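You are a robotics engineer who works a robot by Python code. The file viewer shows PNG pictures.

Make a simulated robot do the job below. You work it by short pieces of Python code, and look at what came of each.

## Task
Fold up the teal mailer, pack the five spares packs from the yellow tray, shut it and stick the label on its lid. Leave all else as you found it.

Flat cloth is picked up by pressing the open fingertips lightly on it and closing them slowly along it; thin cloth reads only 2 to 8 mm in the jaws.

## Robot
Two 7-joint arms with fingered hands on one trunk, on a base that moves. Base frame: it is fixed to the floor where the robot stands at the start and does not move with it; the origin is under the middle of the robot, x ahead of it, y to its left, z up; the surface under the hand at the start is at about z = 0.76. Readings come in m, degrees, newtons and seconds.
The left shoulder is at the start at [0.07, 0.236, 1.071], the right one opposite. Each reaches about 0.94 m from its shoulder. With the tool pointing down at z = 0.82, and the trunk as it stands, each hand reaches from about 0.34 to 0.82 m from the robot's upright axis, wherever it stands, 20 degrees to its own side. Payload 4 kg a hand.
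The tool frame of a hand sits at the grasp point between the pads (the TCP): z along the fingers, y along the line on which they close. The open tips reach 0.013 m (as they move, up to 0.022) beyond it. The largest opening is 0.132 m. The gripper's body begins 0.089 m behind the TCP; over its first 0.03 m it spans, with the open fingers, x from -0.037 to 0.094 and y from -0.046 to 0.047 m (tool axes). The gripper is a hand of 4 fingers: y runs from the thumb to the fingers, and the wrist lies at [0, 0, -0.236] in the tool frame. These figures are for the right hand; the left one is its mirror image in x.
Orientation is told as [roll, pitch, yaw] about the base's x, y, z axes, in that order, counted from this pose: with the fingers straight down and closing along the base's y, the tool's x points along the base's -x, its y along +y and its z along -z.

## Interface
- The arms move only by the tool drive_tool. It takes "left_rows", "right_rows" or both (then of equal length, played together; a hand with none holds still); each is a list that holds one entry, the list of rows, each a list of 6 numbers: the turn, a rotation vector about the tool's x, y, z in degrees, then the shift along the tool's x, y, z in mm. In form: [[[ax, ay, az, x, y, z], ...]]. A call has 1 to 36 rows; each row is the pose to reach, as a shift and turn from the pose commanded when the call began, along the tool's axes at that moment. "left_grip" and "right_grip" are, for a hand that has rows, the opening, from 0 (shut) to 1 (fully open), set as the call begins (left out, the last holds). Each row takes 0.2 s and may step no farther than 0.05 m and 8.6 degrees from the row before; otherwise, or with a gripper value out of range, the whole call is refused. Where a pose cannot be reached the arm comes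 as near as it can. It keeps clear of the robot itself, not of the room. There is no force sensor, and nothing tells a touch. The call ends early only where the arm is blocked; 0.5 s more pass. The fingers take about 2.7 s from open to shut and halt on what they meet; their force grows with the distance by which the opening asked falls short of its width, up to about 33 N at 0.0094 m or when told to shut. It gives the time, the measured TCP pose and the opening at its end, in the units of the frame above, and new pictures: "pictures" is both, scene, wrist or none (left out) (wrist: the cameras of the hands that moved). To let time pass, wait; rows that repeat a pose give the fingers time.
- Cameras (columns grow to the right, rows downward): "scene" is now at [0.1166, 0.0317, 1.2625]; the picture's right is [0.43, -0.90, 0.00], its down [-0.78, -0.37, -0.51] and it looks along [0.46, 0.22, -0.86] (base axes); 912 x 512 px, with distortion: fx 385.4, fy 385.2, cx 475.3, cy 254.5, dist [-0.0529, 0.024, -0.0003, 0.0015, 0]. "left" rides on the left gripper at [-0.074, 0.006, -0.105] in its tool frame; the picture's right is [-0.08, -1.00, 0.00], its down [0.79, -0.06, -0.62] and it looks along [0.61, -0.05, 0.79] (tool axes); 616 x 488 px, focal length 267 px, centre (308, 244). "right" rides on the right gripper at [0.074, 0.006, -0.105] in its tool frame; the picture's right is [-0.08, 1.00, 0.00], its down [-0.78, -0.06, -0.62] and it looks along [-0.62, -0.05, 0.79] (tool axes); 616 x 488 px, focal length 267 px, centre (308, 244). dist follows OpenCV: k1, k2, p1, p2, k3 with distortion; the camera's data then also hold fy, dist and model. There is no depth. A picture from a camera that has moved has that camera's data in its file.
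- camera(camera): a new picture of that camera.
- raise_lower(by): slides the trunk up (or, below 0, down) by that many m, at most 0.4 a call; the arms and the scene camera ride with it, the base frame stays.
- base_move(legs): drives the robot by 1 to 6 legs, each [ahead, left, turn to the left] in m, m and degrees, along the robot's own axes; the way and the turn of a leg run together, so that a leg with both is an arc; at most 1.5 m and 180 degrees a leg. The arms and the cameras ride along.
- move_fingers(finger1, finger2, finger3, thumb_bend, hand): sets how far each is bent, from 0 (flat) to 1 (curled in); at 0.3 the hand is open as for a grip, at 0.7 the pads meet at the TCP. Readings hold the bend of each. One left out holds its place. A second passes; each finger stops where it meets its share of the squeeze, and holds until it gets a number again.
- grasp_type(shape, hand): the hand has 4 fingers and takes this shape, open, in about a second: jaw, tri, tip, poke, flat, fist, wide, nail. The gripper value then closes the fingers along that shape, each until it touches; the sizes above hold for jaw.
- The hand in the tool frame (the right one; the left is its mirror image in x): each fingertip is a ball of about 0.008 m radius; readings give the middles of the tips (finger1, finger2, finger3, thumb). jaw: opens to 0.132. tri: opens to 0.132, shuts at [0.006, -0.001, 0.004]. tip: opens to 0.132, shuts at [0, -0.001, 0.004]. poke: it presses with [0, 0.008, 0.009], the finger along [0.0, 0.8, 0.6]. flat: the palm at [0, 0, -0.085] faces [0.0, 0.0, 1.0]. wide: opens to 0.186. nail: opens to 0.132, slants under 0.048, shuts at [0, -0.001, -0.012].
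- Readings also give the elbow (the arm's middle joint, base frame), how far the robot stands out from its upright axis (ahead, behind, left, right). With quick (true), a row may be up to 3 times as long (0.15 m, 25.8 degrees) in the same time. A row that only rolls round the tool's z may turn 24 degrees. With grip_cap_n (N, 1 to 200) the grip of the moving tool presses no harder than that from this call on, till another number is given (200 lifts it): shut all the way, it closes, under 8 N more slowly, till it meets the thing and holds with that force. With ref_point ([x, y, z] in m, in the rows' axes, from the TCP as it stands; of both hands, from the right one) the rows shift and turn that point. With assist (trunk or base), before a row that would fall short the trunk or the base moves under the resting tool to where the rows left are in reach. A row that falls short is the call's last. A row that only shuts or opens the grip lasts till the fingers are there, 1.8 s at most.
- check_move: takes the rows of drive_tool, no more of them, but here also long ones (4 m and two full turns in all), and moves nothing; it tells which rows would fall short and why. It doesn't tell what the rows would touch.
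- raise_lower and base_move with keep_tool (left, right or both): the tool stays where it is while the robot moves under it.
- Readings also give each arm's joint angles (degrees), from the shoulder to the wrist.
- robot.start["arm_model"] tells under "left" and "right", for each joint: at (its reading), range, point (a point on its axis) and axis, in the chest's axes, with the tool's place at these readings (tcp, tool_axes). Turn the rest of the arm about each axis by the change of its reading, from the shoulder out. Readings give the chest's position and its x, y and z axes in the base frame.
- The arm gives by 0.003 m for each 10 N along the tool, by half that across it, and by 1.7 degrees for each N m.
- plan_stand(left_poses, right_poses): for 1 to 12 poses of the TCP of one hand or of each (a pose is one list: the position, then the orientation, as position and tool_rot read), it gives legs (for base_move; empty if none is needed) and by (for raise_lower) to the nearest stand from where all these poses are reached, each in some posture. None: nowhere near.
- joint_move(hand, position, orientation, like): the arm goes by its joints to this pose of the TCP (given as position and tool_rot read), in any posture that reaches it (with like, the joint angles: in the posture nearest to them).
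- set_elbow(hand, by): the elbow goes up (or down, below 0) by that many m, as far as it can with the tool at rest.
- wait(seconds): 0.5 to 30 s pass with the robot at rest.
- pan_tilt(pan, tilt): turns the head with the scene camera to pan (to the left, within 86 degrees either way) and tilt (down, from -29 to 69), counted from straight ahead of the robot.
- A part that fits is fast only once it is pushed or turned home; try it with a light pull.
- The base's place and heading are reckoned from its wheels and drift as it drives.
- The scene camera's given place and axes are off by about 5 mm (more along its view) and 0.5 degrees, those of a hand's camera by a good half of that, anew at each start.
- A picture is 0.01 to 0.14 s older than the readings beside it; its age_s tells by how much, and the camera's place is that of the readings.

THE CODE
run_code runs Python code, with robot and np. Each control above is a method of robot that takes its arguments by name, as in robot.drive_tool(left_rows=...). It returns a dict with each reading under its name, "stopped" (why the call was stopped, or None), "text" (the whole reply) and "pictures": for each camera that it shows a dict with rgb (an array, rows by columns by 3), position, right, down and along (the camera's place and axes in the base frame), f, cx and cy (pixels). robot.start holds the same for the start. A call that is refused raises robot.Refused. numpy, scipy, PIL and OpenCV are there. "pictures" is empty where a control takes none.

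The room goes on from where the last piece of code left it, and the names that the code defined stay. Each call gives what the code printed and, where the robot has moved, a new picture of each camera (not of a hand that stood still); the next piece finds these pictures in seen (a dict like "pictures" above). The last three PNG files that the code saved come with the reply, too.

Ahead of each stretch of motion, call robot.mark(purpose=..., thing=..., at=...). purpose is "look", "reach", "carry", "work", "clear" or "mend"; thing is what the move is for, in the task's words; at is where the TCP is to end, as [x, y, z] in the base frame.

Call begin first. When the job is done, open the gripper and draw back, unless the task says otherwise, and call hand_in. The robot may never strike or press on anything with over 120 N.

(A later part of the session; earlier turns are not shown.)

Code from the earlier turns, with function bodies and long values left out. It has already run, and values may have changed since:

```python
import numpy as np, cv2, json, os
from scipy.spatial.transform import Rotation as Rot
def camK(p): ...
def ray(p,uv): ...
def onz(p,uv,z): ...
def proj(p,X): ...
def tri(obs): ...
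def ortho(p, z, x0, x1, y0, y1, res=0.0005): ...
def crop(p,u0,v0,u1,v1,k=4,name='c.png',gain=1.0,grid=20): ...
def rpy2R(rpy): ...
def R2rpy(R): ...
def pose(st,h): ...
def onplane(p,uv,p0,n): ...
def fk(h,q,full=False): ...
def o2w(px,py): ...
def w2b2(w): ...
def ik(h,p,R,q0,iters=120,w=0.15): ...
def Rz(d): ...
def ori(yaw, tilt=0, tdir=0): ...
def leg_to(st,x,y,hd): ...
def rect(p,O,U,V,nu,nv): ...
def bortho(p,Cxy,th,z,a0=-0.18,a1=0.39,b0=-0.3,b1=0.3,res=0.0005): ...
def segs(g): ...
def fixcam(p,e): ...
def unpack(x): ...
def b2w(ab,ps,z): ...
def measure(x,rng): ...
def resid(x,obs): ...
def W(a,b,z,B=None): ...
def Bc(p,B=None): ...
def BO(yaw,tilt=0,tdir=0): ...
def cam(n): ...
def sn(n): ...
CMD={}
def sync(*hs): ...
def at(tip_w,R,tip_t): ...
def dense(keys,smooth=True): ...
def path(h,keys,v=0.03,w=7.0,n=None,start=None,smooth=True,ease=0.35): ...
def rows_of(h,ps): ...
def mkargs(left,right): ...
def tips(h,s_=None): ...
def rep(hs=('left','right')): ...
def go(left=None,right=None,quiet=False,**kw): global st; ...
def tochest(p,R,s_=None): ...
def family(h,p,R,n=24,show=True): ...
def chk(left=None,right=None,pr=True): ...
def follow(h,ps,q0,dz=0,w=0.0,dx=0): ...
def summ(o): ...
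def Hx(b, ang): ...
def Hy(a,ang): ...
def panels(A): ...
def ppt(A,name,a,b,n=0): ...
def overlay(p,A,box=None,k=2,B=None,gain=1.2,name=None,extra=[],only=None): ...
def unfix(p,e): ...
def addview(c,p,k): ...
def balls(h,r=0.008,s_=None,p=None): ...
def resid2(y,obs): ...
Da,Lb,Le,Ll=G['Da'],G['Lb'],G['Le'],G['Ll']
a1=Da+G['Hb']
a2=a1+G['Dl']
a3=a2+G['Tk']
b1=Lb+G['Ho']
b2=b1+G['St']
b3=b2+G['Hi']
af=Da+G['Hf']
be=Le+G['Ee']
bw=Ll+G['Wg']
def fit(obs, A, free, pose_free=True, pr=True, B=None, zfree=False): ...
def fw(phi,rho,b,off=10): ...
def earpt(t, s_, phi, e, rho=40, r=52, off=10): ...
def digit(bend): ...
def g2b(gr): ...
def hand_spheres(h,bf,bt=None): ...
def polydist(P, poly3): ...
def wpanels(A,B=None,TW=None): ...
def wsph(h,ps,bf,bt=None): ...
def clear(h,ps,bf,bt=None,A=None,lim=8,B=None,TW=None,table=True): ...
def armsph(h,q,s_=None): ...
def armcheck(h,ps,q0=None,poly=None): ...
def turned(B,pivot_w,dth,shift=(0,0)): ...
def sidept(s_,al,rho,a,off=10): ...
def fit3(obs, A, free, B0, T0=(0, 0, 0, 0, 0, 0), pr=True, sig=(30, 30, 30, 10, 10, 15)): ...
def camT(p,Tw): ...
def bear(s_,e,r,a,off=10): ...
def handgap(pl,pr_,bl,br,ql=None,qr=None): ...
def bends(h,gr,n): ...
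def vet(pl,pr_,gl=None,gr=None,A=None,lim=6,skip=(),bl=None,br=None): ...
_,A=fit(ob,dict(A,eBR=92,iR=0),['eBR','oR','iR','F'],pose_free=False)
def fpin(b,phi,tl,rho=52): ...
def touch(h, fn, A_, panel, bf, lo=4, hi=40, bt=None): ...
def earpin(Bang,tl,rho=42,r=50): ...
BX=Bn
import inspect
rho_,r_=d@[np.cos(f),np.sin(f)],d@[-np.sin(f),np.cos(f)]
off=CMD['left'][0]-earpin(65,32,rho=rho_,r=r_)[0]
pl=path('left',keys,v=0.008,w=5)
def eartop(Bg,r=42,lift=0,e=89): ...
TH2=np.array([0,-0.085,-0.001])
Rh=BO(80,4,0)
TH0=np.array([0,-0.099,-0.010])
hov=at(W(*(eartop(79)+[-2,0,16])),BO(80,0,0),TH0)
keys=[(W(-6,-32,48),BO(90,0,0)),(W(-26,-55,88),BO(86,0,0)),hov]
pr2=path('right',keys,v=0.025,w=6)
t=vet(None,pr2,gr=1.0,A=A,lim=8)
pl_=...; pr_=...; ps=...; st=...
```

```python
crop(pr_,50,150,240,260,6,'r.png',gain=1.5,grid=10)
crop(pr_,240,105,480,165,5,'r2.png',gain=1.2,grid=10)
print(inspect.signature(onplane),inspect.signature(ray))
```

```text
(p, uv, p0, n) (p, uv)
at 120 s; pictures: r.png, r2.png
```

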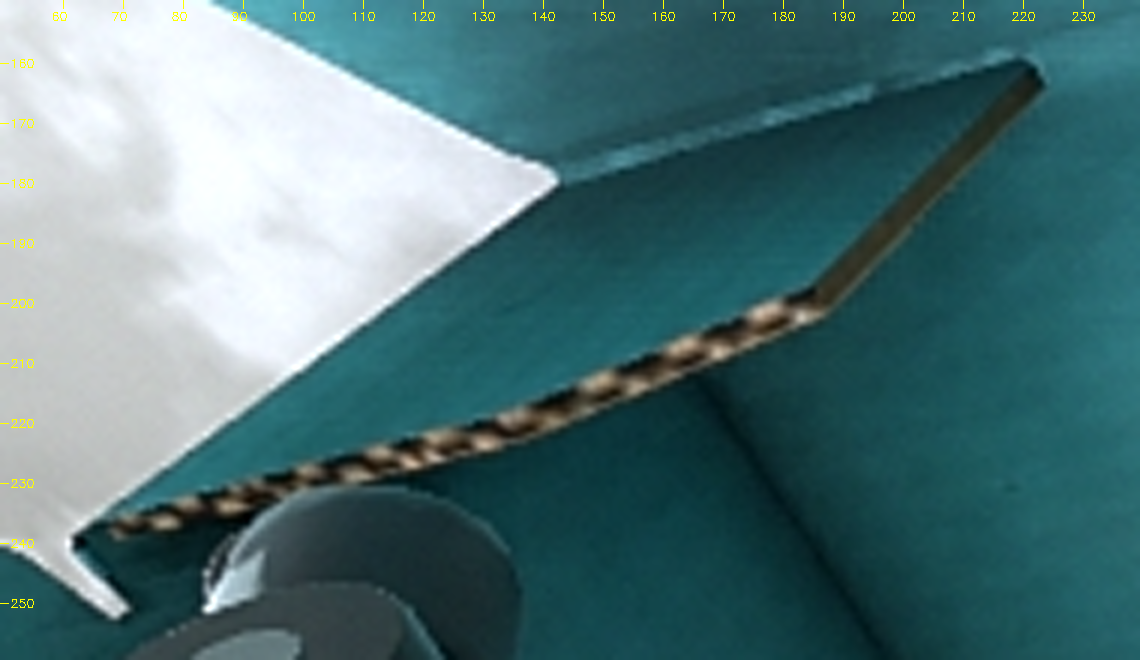

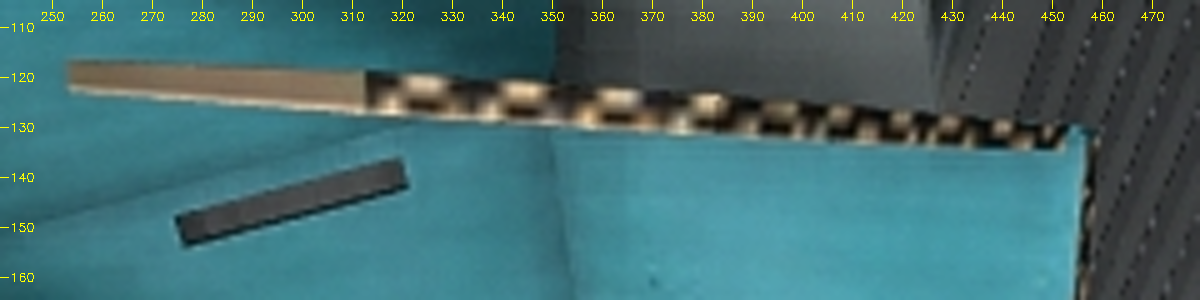

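```python
def rr(P,Bg):
    f=np.radians(Bg); d=P[[0,2]]-[Da,0]; return d@[np.cos(f),np.sin(f)],d@[-np.sin(f),np.cos(f)]
for uv in [(68,237.5),(100,229),(135,221),(186,199.5),(222,162)]:
    o=[]
    for b in (-116,-118,-120,-122):
        P=Bc(np.ravel(onplane(pr_,uv,W(0,b,0),Rz(BX['th'])@[0,1,0]))); o.append((b,)+tuple(np.round(rr(P,80),1)))
    print(uv,np.array(o).tolist())
print(np.round(Bc(pr_['position']),1))
obs=[(pr_,'base',(Da,-Lb),(142.5,179.5)),(pr_,'base',(-Da,-Lb),(350,121)),(pr_,'base',(Da,Lb),(256,348)),(pr_,'base',(-Da,Lb),(382,329)),
(pr_,'base',(-24.7,-113.8),(276,150.5)),(pr_,'base',(-57,-113.8),(320.5,139)),
(pr_,'F',(-af,-Le),(457,131)),(pr_,'F',(-af,Le),(438.5,369)),(pr_,'B',(a1,-Le),(62,240))]
B2,A2=fit(obs,A,['F','B'],zfree=True)
```

```text
(68, 237.5) [[-116.0, 68.1, -0.9], [-118.0, 71.6, 5.5], [-120.0, 75.0, 11.9], [-122.0, 78.5, 18.3]]
(100, 229) [[-116.0, 63.4, 19.0], [-118.0, 67.1, 24.7], [-120.0, 70.7, 30.3], [-122.0, 74.3, 36.0]]
(135, 221) [[-116.0, 59.9, 41.4], [-118.0, 63.7, 46.2], [-120.0, 67.5, 51.1], [-122.0, 71.2, 55.9]]
(186, 199.5) [[-116.0, 43.2, 64.7], [-118.0, 47.6, 68.6], [-120.0, 52.0, 72.6], [-122.0, 56.4, 76.6]]
(222, 162) [[-116.0, -9.1, 63.5], [-118.0, -2.8, 67.5], [-120.0, 3.5, 71.5], [-122.0, 9.9, 75.5]]
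[ -62.3 -169.8  188.5]
shift(box mm) [0.  0.7] dth 0.3 dz -2.2 {'F': 52.1, 'B': 78.4} res [ 0.5 -2.6 -0.9 -0.2  2.1 -1.4 -1.  -0.8 -0.7 -0.2 -0.9 -0.5  1.3  1.5  0.2  0.6  0.1  0.9]
at 120 s; pictures: none, as the robot has not moved
```

```python
A['F']=52;A['eBR']=87;A['B']=79
THR=np.array([0.0004,-0.0921,-0.0077]); ER=np.array([-0.6,-2.0,1.8])
def rthumb(Bg,tl,dz=0,r=48):
    f=np.radians(Bg); P=np.array([Da,-119.7,0])+76.3*np.array([np.cos(f),0,np.sin(f)])+r*np.array([-np.sin(f),0,np.cos(f)])
    return at(W(*(P-ER+[0,0,dz])),BO(80,tl,0),THR)
def LO(lean,tl=12,s_=1):   # left hand (s_=1) yaw 0, wrist leaning outward by lean, then forward tilt
    return Rz(BX['th'])@Rot.from_euler('y',-tl,degrees=True).as_matrix()@ori(0,lean,-90*s_)
def lth(b,z,lean,g,a=-15,tl=12):
    return at(W(a,b,z),LO(lean,tl),np.array([0,-(0.0096+0.0665*g),0.004]))
r1=path('right',[rthumb(79.5,0.5,3),rthumb(80,1,-0.5)],v=0.008)
r2=path('right',[rthumb(84,2,-1.5),rthumb(88,3,-2),rthumb(92,4,-3),rthumb(92,4.5,-9)],start=r1[-1],n=8)
g=0.41
p0,R0=CMD['left']
keysL=[(p0+Rz(BX['th'])@np.array([-0.008,-0.002,0.04]),R0),lth(125,125,15,g,a=-10,tl=22),lth(215,135,36,g,tl=15),lth(262,105,45,g),lth(256,76,45,g)]
l2=path('left',keysL,v=0.035,w=7)
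print(len(r1),len(r2),len(l2))
A3=dict(A,B=88,oL=42,iL=-4)
for i,p in enumerate(l2): print(i,np.round(Bc(p[0])),clear('left',p,max(0.536,0.69-0.03*(i+0.5)),A=A3,lim=12))
armcheck('left',l2)
for p in r1+r2: print(np.round(Bc(p[0]+p[1]@THR)+ER,1),np.round(Bc(p[0]+p[1]@[0,0.0846,0])+ER,1),clear('right',p,0.2,0.11,A=dict(A,eBR=0),lim=6))
```

```text
3 8 11
0 [ 10. 117.  54.] {'eFL': ('f3.2', 4.6), 'eBL': ('f2.2', 1.8), 'oL': ('f3.1', 11.9)}
1 [  5. 117.  79.] {'eFL': ('f3.2', 9.1)}
2 [ -1. 129. 101.] {}
3 [ -6. 152. 118.] {}
4 [ -9. 175. 120.] {'iL': ('f3.1', 11.2)}
5 [-10. 201. 119.] {'iL': ('f3.2', -8.5)}
6 [-10. 229. 118.] {'iL': ('f3.2', 10.4)}
7 [-10. 257. 114.] {}
8 [-10. 282.  98.] {}
9 [-10. 291.  74.] {}
10 [-10. 285.  53.] {}
left err 0.000 margins [74. 49. 15. 14. 16. 71. 23.] end [  85.   83. -132.  106.  -11.   20. -148.] arm-obstacle mm 570
[  44.4 -119.8   93.5] [-129.5  -88.7   85.2] {}
[  45.3 -119.7   87.4] [-128.6  -88.6   78.2] {}
[  44.6 -119.7   83. ] [-129.2  -88.6   72.2] {'F': ('f3.2', 5.6)}
[  42.4 -119.7   81.6] [-131.3  -88.6   69.7] {'F': ('f3.2', 3.2)}
[  39.7 -119.7   79.9] [-133.9  -88.6   66.6] {'F': ('f3.2', 0.9)}
[  36.6 -119.7   78. ] [-136.9  -88.6   63. ] {'F': ('f3.2', -0.1)}
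[  33.3 -119.7   76. ] [-140.   -88.6   59.2] {'F': ('f3.2', 1.3)}
[  30.  -119.7   73.9] [-143.2  -88.6   55.6] {'F': ('f3.2', 2.7)}
[  28.  -119.7   71.3] [-145.   -88.6   51.4] {'F': ('f3.2', 2.8)}
[  27.9 -119.7   68.1] [-145.   -88.6   47.4] {'F': ('f3.2', 1.4)}
[  28.  -119.7   65.6] [-144.8  -88.6   44.3] {'F': ('f3.2', 0.2)}
at 120 s; pictures: none, as the robot has not moved
```

```python
r1=path('right',[rthumb(79.5,-1,3),rthumb(80,-1,-0.5)],v=0.008)
r2=path('right',[rthumb(84,-1,-1.5),rthumb(88,-0.5,-2),rthumb(92,1.2,-3),rthumb(92,2.5,-9)],start=r1[-1],n=9)
keysL=[(p0+Rz(BX['th'])@np.array([-0.008,-0.002,0.04]),R0),lth(120,120,8,g,a=-10,tl=22),lth(190,138,20,g,tl=16),lth(248,124,35,g,tl=13),lth(266,98,43,g),lth(264,76,45,g)]
l2=path('left',keysL,v=0.035,w=7)
ok=True
for oL in (36,42):
  for i,p in enumerate(l2):
    c=clear('left',p,max(0.536,0.69-0.03*(i+0.5)),A=dict(A3,oL=oL),lim=8)
    if c: print(oL,i,c)
armcheck('left',l2)
for p in r1+r2:
    c=clear('right',p,0.2,0.11,A=dict(A,eBR=0),lim=6)
    if c: print(np.round(Bc(p[0]+p[1]@[0,0.0846,0])+ER,1),c)
chk(l2,r2)
robot.mark(purpose='reach',thing='mailer right back ear',at=list(map(float,r1[-1][0])))
go(None,r1)
pr_=cam('right'); overlay(pr_,dict(A,B=80),(20,120,300,340),4,name='r.png',gain=1.5)
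```

```text
36 0 {'eFL': ('f3.2', 4.9), 'eBL': ('f2.2', 1.8)}
42 0 {'eFL': ('f3.2', 4.9), 'eBL': ('f2.2', 1.8)}
left err 0.000 margins [71. 49. 15. 13. 15. 71. 23.] end [  86.   83. -132.  106.  -11.   21. -148.] arm-obstacle mm 570
[-145.8  -88.6   57.3] {'F': ('f3.2', 5.4)}
[-145.6  -88.6   53.4] {'F': ('f3.2', 3.7)}
[-145.5  -88.6   50.3] {'F': ('f3.2', 2.5)}
CHECK 11 9 every row is in reach
t 121.1 stopped None trunk 1.2731
right tcp(box) [ -45.3 -103.2   75.2] err mm [ 0.2 -1.9  0.1] deg [-0.2  0.1  0.3] w 0.1653 bend [0.2, 0.2, 0.2, 0.06]
   tips [[-133.3, -111.3, 76.5], [-129.1, -89.5, 76.7], [-125.1, -66.5, 76.7], [47.5, -119.7, 80.2]] q [95.0, 12.3, -119.9, 90.6, -61.8, 5.2, -18.4]
at 121 s; pictures: scene, right, r.png
```

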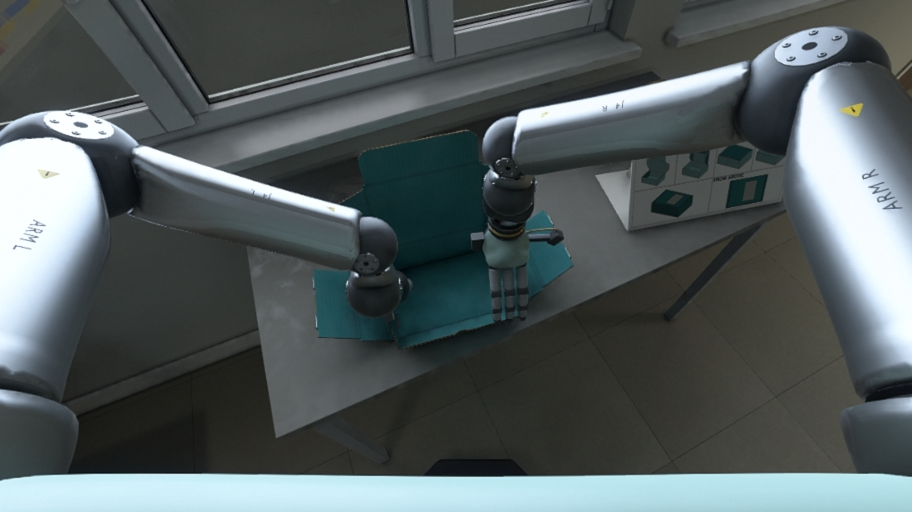

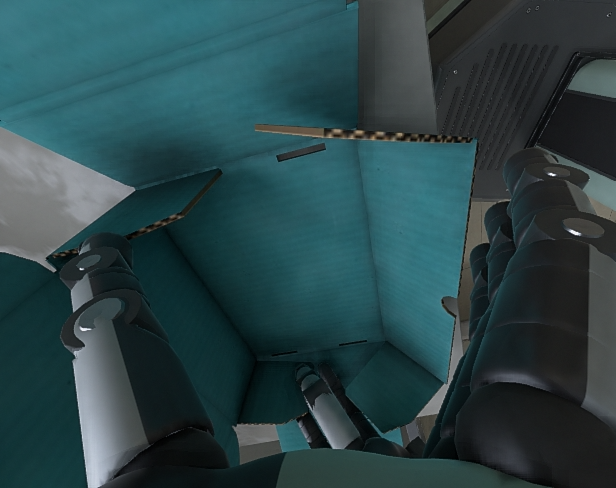

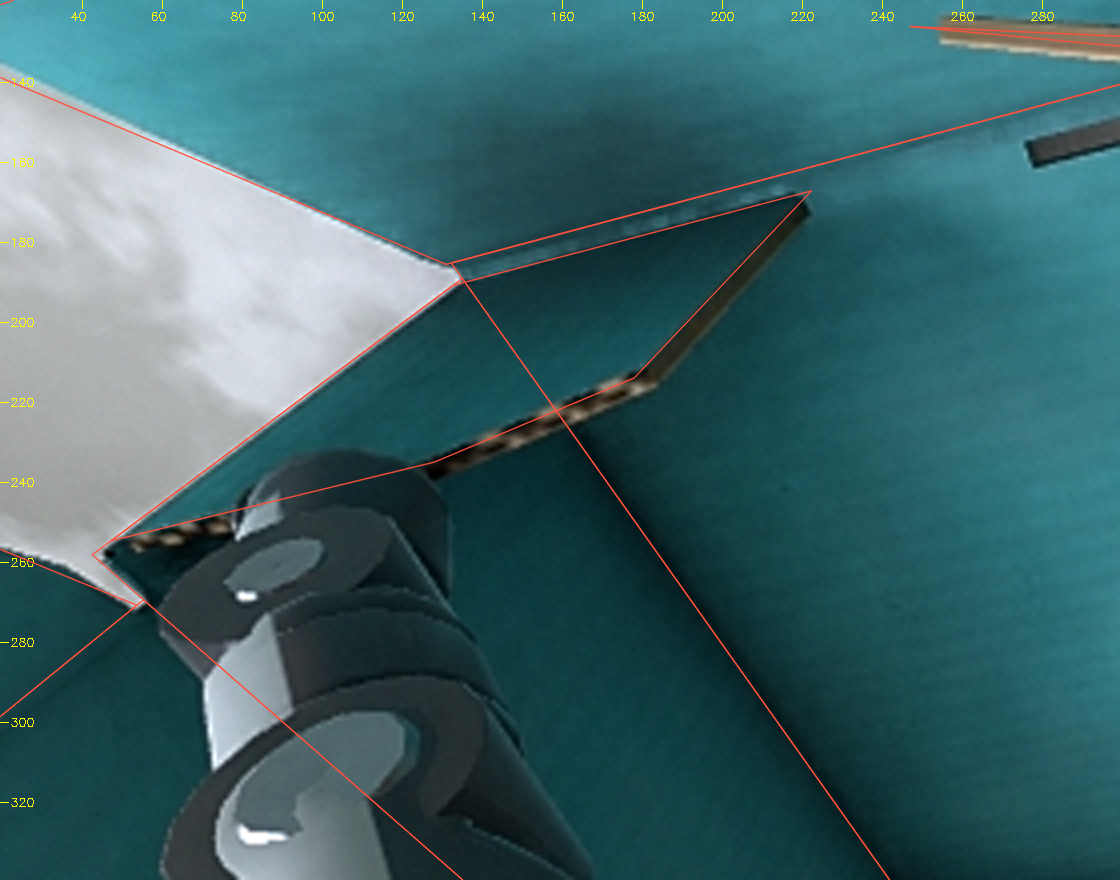

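```python
T=Bc(tips('right')[3]); print(np.round(proj(pr_,np.array([W(*T),W(*(T-[0,0,8.5]))])),1))
THR=CMD['right'][1].T@(tips('right')[3]-CMD['right'][0]); ER=np.zeros(3); print(THR)
def rthumb(Bg,tl,dz=0,r=45,b=-119.3):
    f=np.radians(Bg); P=np.array([Da,b,0])+73.6*np.array([np.cos(f),0,np.sin(f)])+r*np.array([-np.sin(f),0,np.cos(f)])
    return at(W(*(P+[0,0,dz])),BO(80,tl,0),THR)
r2=path('right',[rthumb(84,-1,-1),rthumb(88,-1,-2),rthumb(92,0,-3.5),rthumb(92,1,-9.5)],n=10)
r2=[CMD['right']]+r2
for p in r2[::2]: print(np.round(Bc(p[0]+p[1]@THR),1),np.round(Bc(p[0]+p[1]@[0,0.0846,0]),1),clear('right',p,0.2,0.11,A=dict(A,eBR=0),lim=6))
robot.mark(purpose='work',thing='mailer back wall (right thumb pins it; left hand goes to the left side wall)',at=list(map(float,r2[-1][0])))
go(l2,r2,left_grip=0.41)
A.update(B=92,oL=42)
ps=cam('scene'); pl_=cam('left'); pr_=cam('right')
overlay(ps,A,(240,80,620,400),3,name='s.png'); overlay(pl_,A,None,2,name='l.png'); overlay(pr_,A,None,2,name='r.png',gain=1.5)
```

```text
[[103.2 247. ]
 [113.7 236. ]]
[ 0.0019 -0.0948 -0.0067]
[  47.5 -119.7   80.2] [-128.9  -86.6   76.5] {}
[  43.2 -119.4   77.9] [-133.2  -86.3   74.2] {}
[  37.9 -119.3   74.5] [-138.5  -86.2   70.8] {}
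[  32.7 -119.3   70.8] [-143.7  -86.2   65.5] {}
[  31.  -119.3   66.4] [-145.2  -86.2   58.4] {}
[  31.1 -119.3   62.5] [-145.1  -86.2   52.7] {'F': ('f3.2', 4.0)}
t 124.4 stopped None trunk 1.272
left tcp(box) [ -9.2 293.5  53.2] err mm [ 0.9  0.6 -0.1] deg [0.4 0.  0.1] w 0.055 bend [0.53, 0.54, 0.53, 0.53]
   tips [[19.5, 314.9, 30.4], [-3.1, 314.9, 25.6], [-25.4, 315.9, 20.4], [-14.5, 264.5, 77.0]] q [81.1, 83.7, -126.6, 105.8, -12.6, 20.0, -148.6]
right tcp(box) [ -60.5 -100.4   60.3] err mm [1.2 0.5 6.2] deg [-0.7 -2.4 -0.2] w 0.1659 bend [0.2, 0.2, 0.2, 0.02]
   tips [[-148.4, -107.8, 54.8], [-144.1, -86.1, 55.1], [-139.3, -62.6, 54.5], [30.9, -117.0, 74.4]] q [94.3, 14.2, -121.5, 96.9, -58.5, -2.8, -14.4]
at 124 s; pictures: scene, right, left, s.png, l.png, r.png
```

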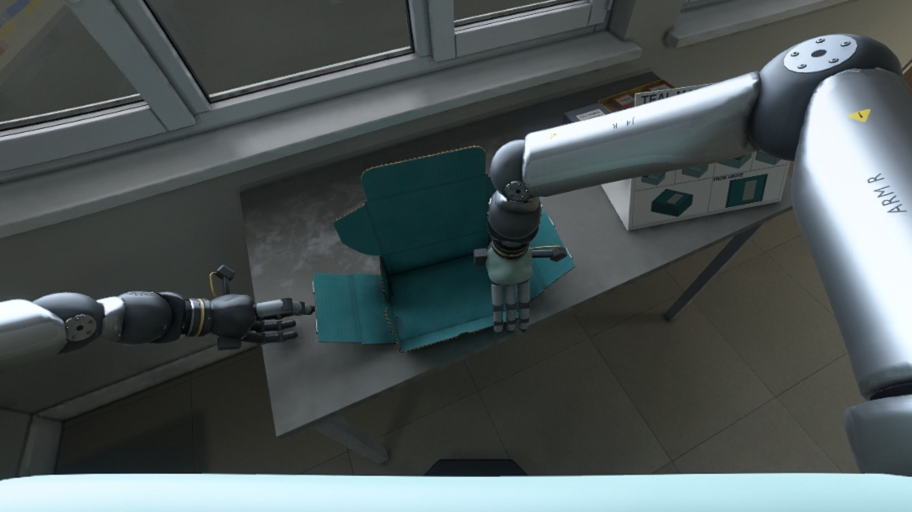

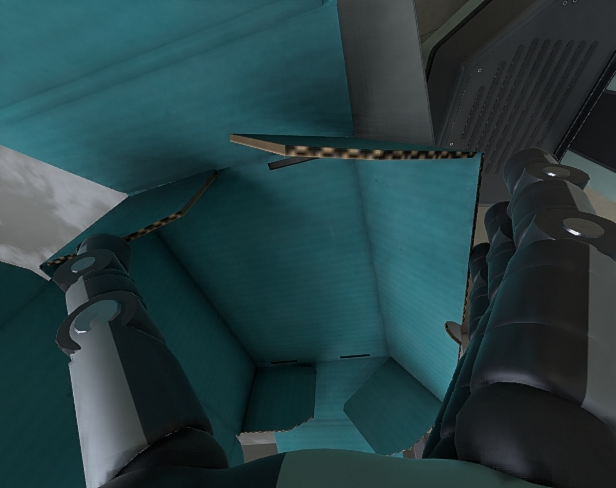

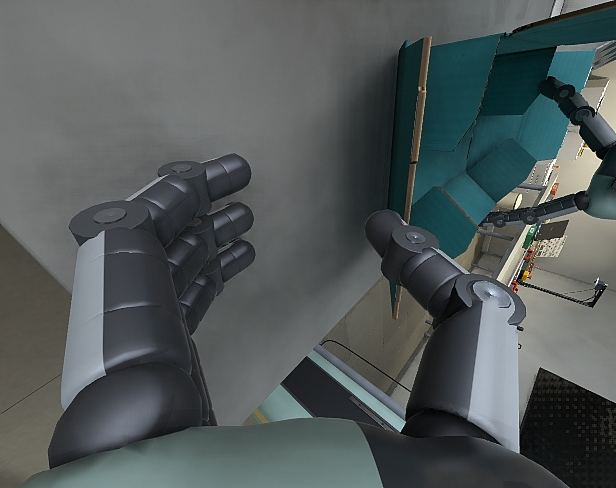

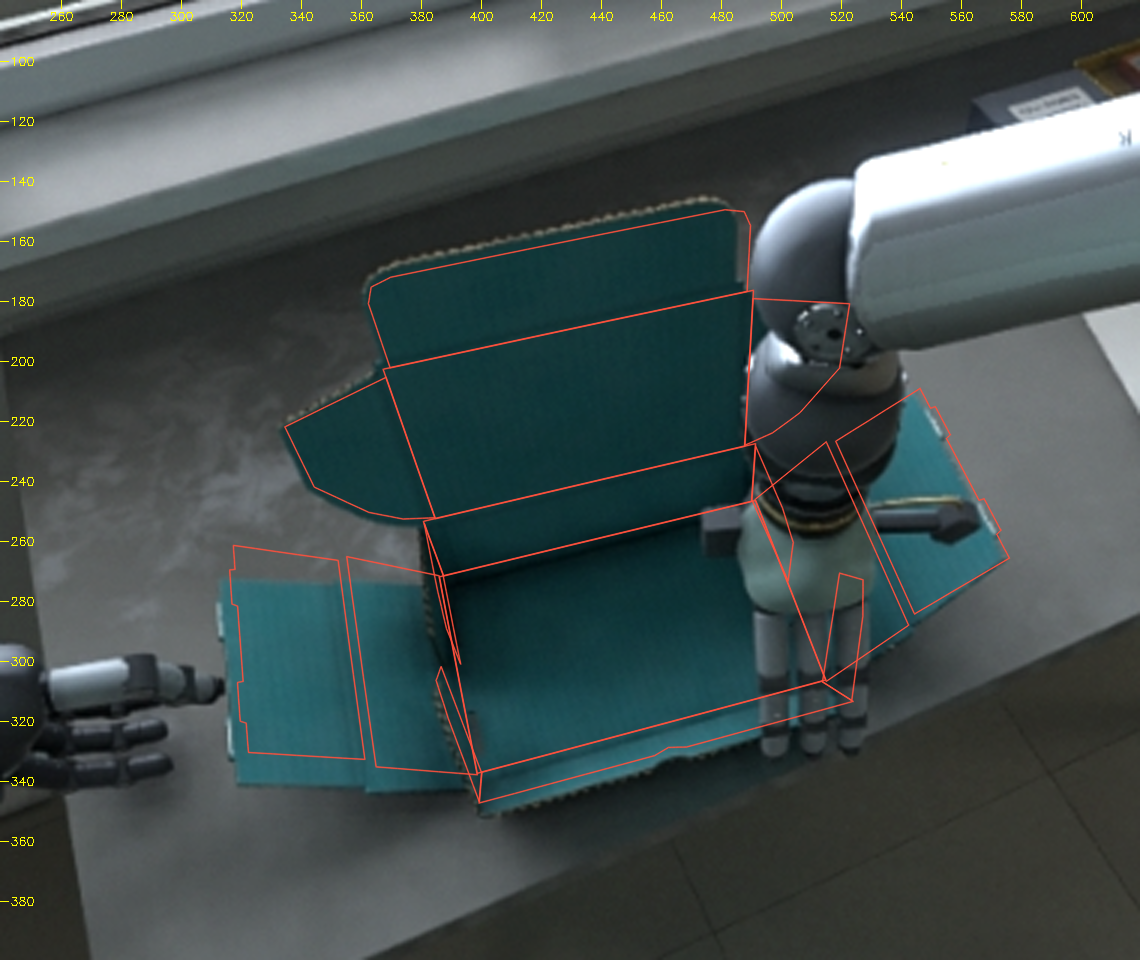

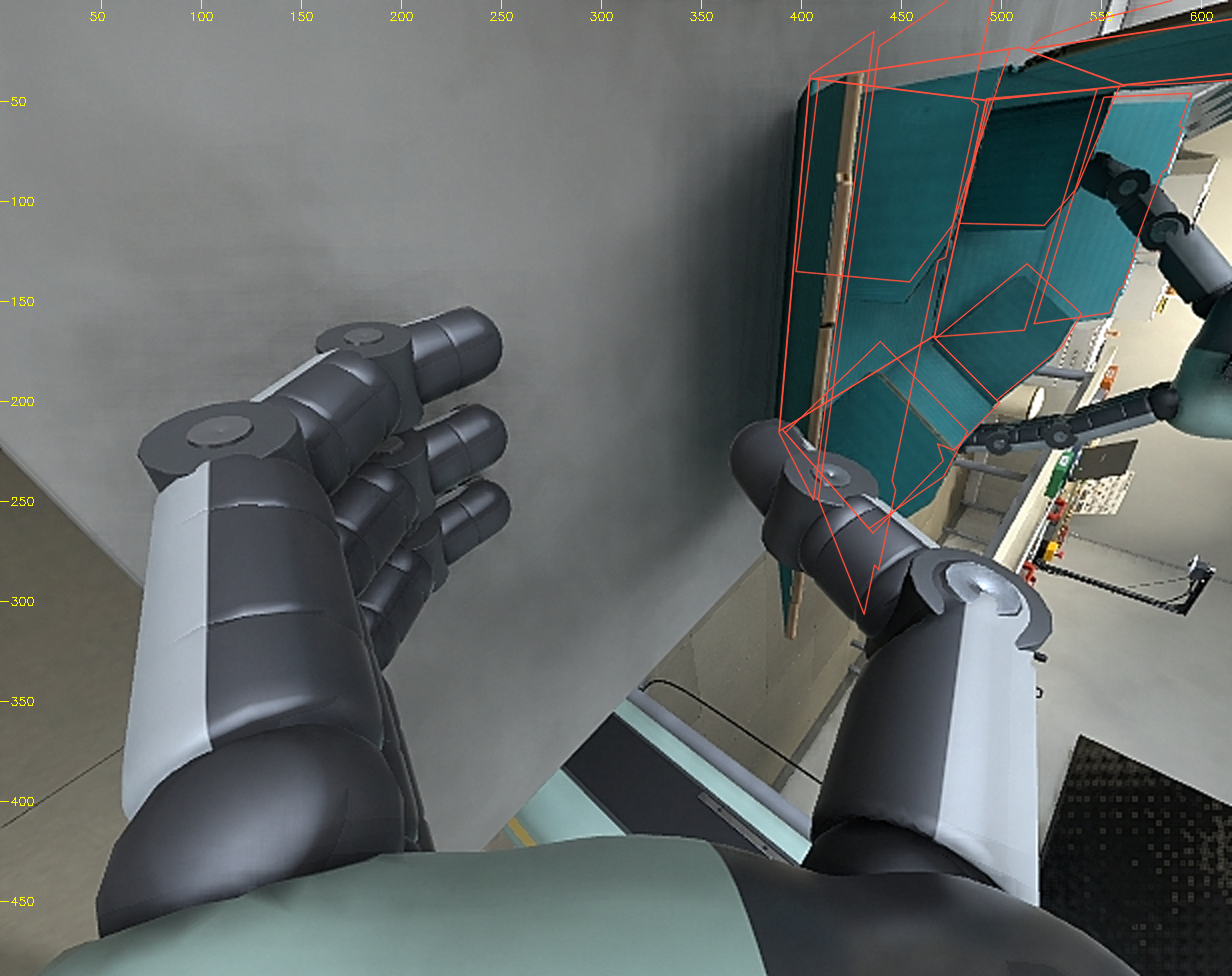

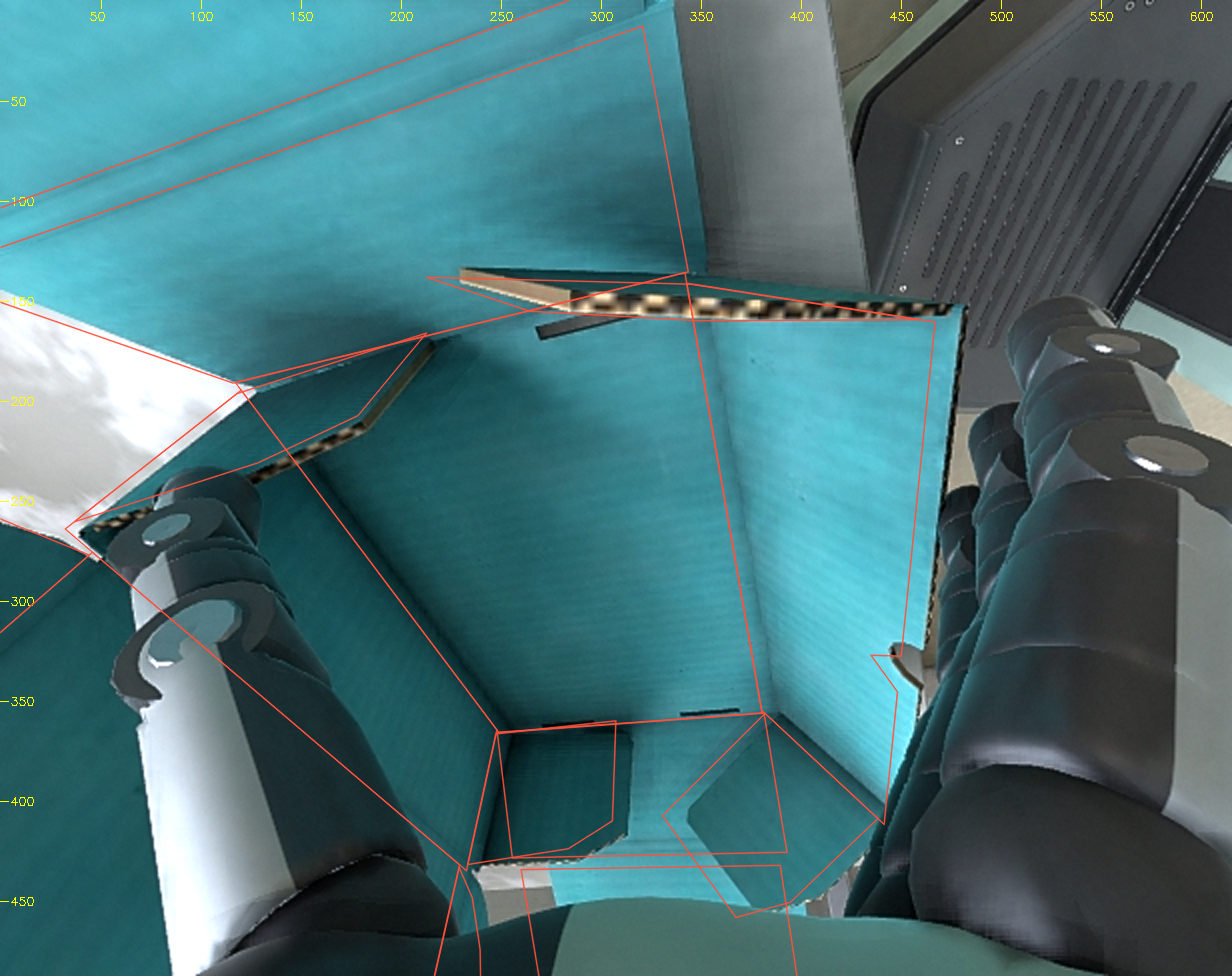

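```python
crop(pr_,230,330,470,470,5,'r.png',gain=1.8,grid=10)
crop(ps,300,240,480,370,6,'s.png',gain=1.6,grid=10)
crop(pl_,370,10,616,330,4,'l.png',gain=1.4,grid=20)
```

```text
at 124 s; pictures: r.png, s.png, l.png
```

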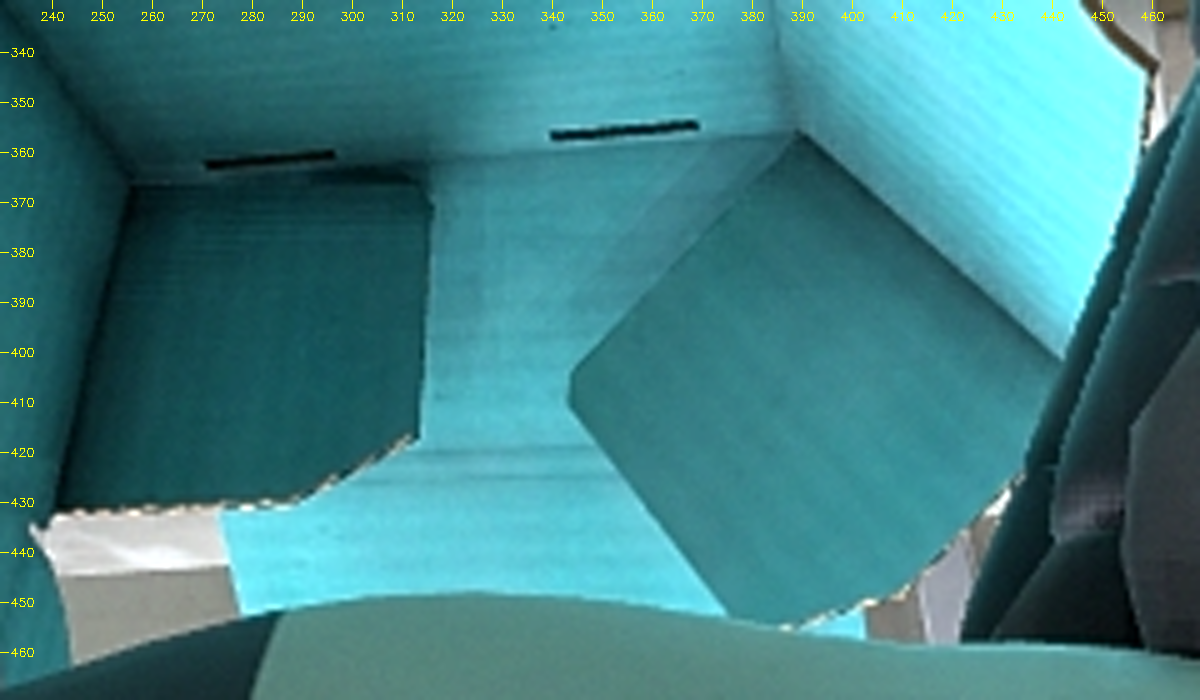

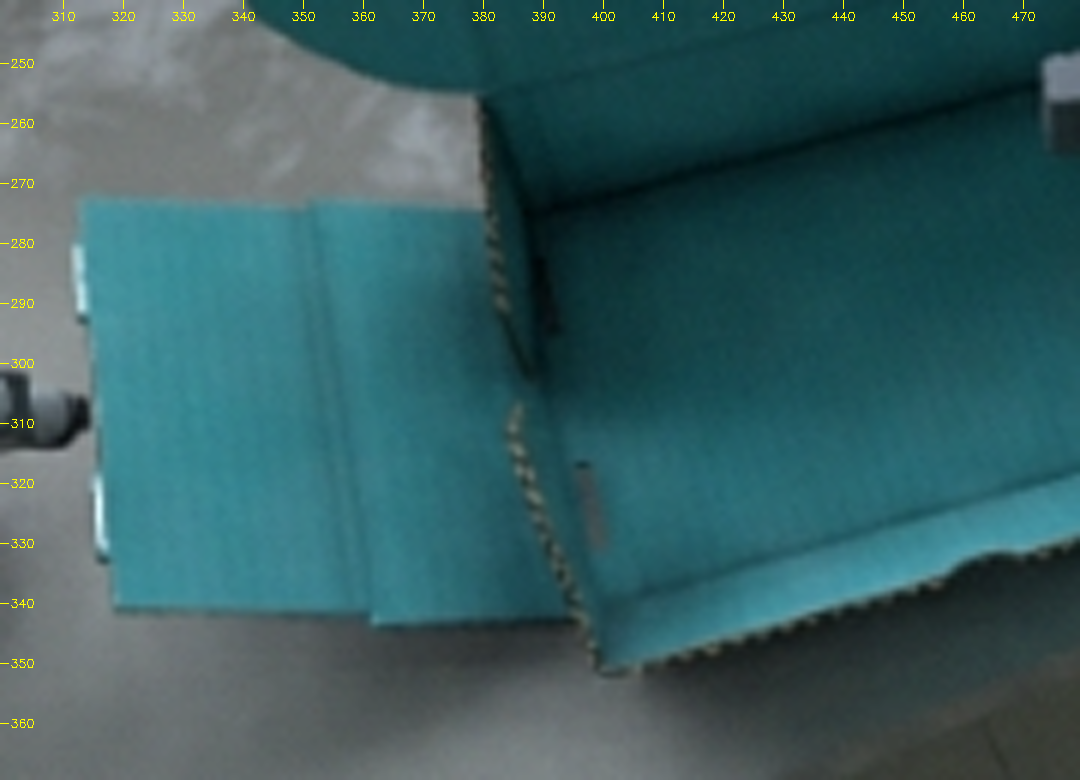

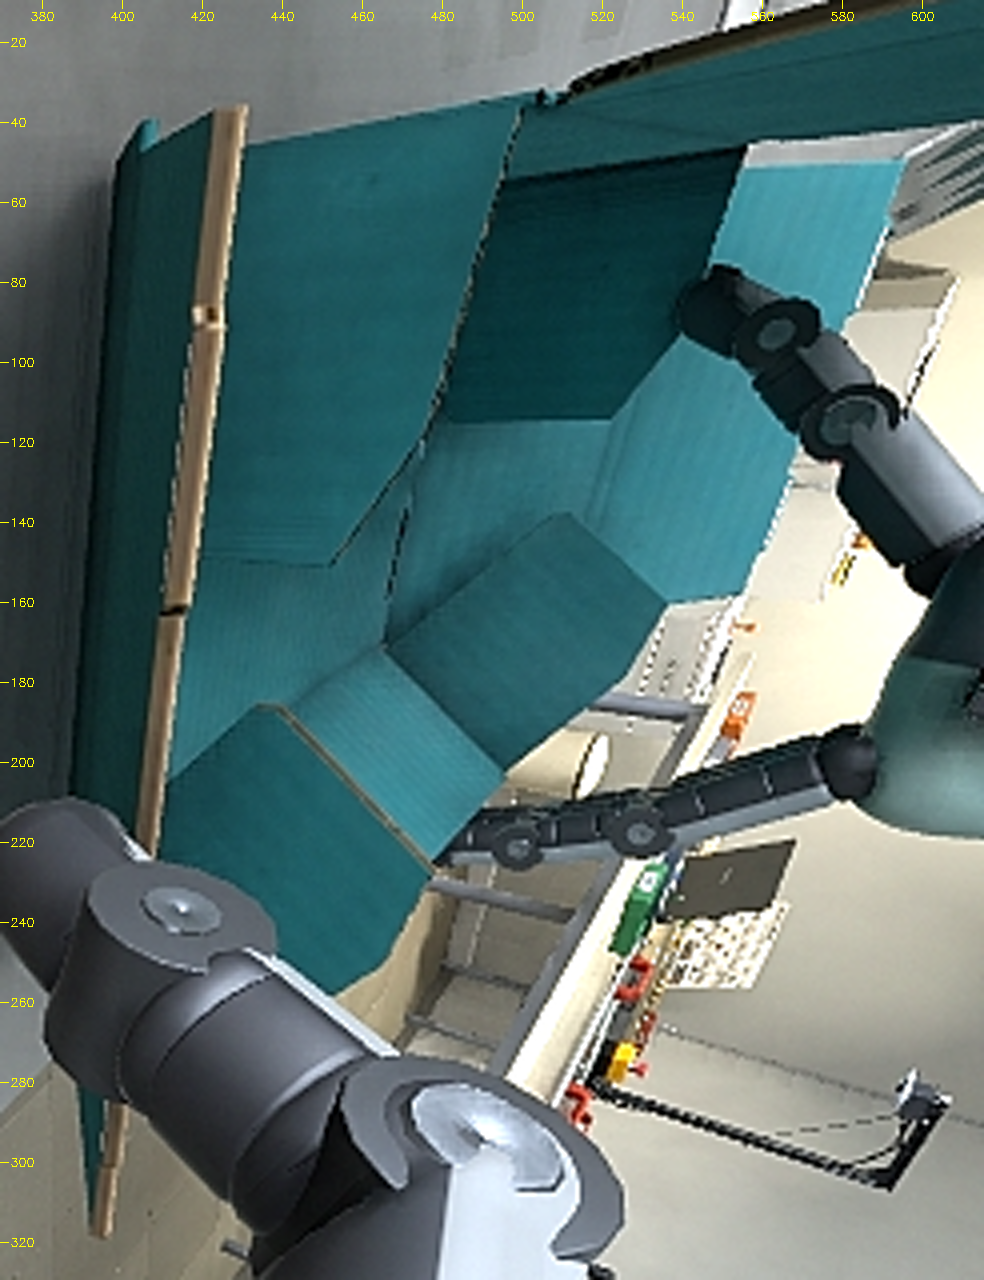

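```python
print(af,a1,a2,a3,b1,b2,b3,be,bw,Ll)
obs=[(pr_,'base',(Da,-Le),(127,194.5)),(pr_,'base',(-Da,-Lb),(352,137)),(pr_,'base',(-Da,Lb),(389,355.5)),(pr_,'base',(Da,Lb),(255.5,366.5)),
(pr_,'base',(-24.7,-113.8),(269,165.5)),(pr_,'base',(-24.7,113.8),(340,356.5)),(pr_,'base',(-57,113.8),(369,354.3)),(pr_,'base',(57,113.8),(271,362.5)),(pr_,'base',(24.7,113.8),(296.5,360.3)),
(pr_,'F',(-af,-Le),(481,153)),(ps,'F',(-af,Le),(400,350.5)),(pl_,'F',(-af,-Le),(496,202)),(pl_,'base',(-Da,-Lb),(465.5,171)),
(ps,'base',(-24.7,113.8),(396.5,316.5)),(ps,'base',(-57,113.8),(399.5,331)),(ps,'B',(a1,Le),(379.5,255.5)),(pr_,'B',(a1,-Le),(40,267)),
(ps,'iL',(74,b3),(313,272.5)),(ps,'iL',(-74,b3),(318.5,341)),(ps,'oL',(-Da-1,b1),(361.5,343.5)),(ps,'oL',(Da+1,b1),(351,273)),(pl_,'iL',(74,b3),(431,36)),(pl_,'iL',(-74,b3),(397,318)),
(pr_,'eBL',(Da+55,be),(313.5,417)),(pl_,'eBL',(Da+55,be),(452,151)),(ps,'eBL',(Da+55,be),(387.5,302)),(pr_,'eBR',(Da+55,-be),(182,215)),
(pl_,'eFL',(-Da-55,be),(477.5,228)),(ps,'eFL',(-Da-55,be),(385,313)),(pr_,'eFR',(-Da-55,-be),(285,153)),(pl_,'eFR',(-Da-55,-be),(536,160))]
B2,A2=fit(obs,A,['F','B','oL','iL','eBL','eBR','eFL','eFR'],zfree=True)
BX.update(c=B2['c'],th=B2['th']); A.update({k:round(float(v),1) for k,v in A2.items()}); print(BX,A); rep()
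print(clear('right',pose(st,'right'),0.2,0.11,A=A,lim=12), clear('left',pose(st,'left'),0.535,A=A,lim=25))
```

```text
151.68237331318116 151.2742764546194 305.0374410405806 371.56414397909975 193.00914414342614 199.80863654032933 270.69017984521093 191.58869513050018 172.5587952644422 108.92623921859489
shift(box mm) [-7.4  1.6] dth 1.1 dz -0.6 {'F': 51.2, 'B': 88.9, 'oL': 31.4, 'iL': 3.3, 'eBL': 84.7, 'eBR': 87.8, 'eFL': 81.9, 'eFR': 68.3} res [  2.4   2.   -1.4  -3.6   0.3  -0.8   1.6  -0.8  -2.    0.4  -0.4  -0.6  -0.4  -0.9   0.8  -0.8   1.2  -0.8   2.    0.6   0.7   2.1   1.2   2.   -0.1  -0.8
   0.6   0.2   0.7  -0.   -0.1   0.4   0.4   0.3  -0.1  -0.2   0.6   0.7   1.1   0.4   0.5   0.5  -0.2  -3.6   0.1   0.6   0.3  -0.2   0.9  -0.4  -3.5 -10.
   0.3  -0.2   0.5   0.1  -0.8  -0.9  -0.4  -0.    2.3   0.3]
{'c': array([0.3833, 0.1645]), 'th': np.float64(-6.760132501476367), 'z': np.float64(0.7630000093281858)} {'F': 51.2, 'eFR': 68.3, 'oR': 44.0, 'eBR': 87.8, 'iR': -10.0, 'eFL': 81.9, 'oL': 31.4, 'iL': 3.3, 'eBL': 84.7, 'B': 88.9, 'lid': 0.0}
t 124.4 stopped None trunk 1.272
left tcp(box) [  3.8 291.9  53.2] err mm [ 1.   0.6 -0.1] deg [ 0.4 -0.   0.1] w 0.055 bend [0.53, 0.54, 0.53, 0.53]
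   tips [[33.0, 312.7, 30.4], [10.4, 313.2, 25.6], [-11.9, 314.5, 20.4], [-2.0, 262.9, 77.0]] q [81.1, 83.7, -126.6, 105.8, -12.6, 20.0, -148.6]
right tcp(box) [ -55.  -101.    60.3] err mm [1.2 0.5 6.2] deg [-0.8 -2.4 -0.2] w 0.1659 bend [0.2, 0.2, 0.2, 0.02]
   tips [[-143.0, -106.7, 54.8], [-138.3, -85.0, 55.1], [-133.1, -61.7, 54.5], [36.0, -119.3, 74.4]] q [94.3, 14.2, -121.5, 96.9, -58.5, -2.8, -14.4]
{'F': ('f3.2', -1.9), 'eFR': ('f1.2', 11.8), 'eBR': ('th.2', -5.1)} {'iL': ('th.2', 7.0), 'table': ('f3.2', 14.6)}
at 124 s; pictures: none, as the robot has not moved
```

```python
robot.mark(purpose='work',thing='mailer front wall',at=list(map(float,pose(st,'right')[0])))
st=robot.move_fingers(finger1=0.42,finger2=0.39,finger3=0.36,hand='right'); rep(['right'])
ps=cam('scene'); pl_=cam('left'); pr_=cam('right')
A['F']=70
overlay(ps,A,(280,160,620,400),3,name='s.png'); overlay(pl_,A,(370,10,616,330),3,name='l.png'); overlay(pr_,A,None,2,name='r.png',gain=1.5)
```

```text
t 125.4 stopped None trunk 1.2702
right tcp(box) [ -52.7 -100.6   59.6] err mm [3.6 0.9 5.5] deg [-0.8 -1.9 -0. ] w 0.1484 bend [0.35, 0.33, 0.27, 0.02]
   tips [[-121.7, -110.6, 49.8], [-119.8, -87.4, 51.2], [-123.4, -63.1, 52.8], [39.9, -119.0, 74.3]] q [94.2, 14.0, -121.6, 96.3, -58.5, -2.2, -14.9]
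at 125 s; pictures: scene, right, s.png, l.png, r.png
```

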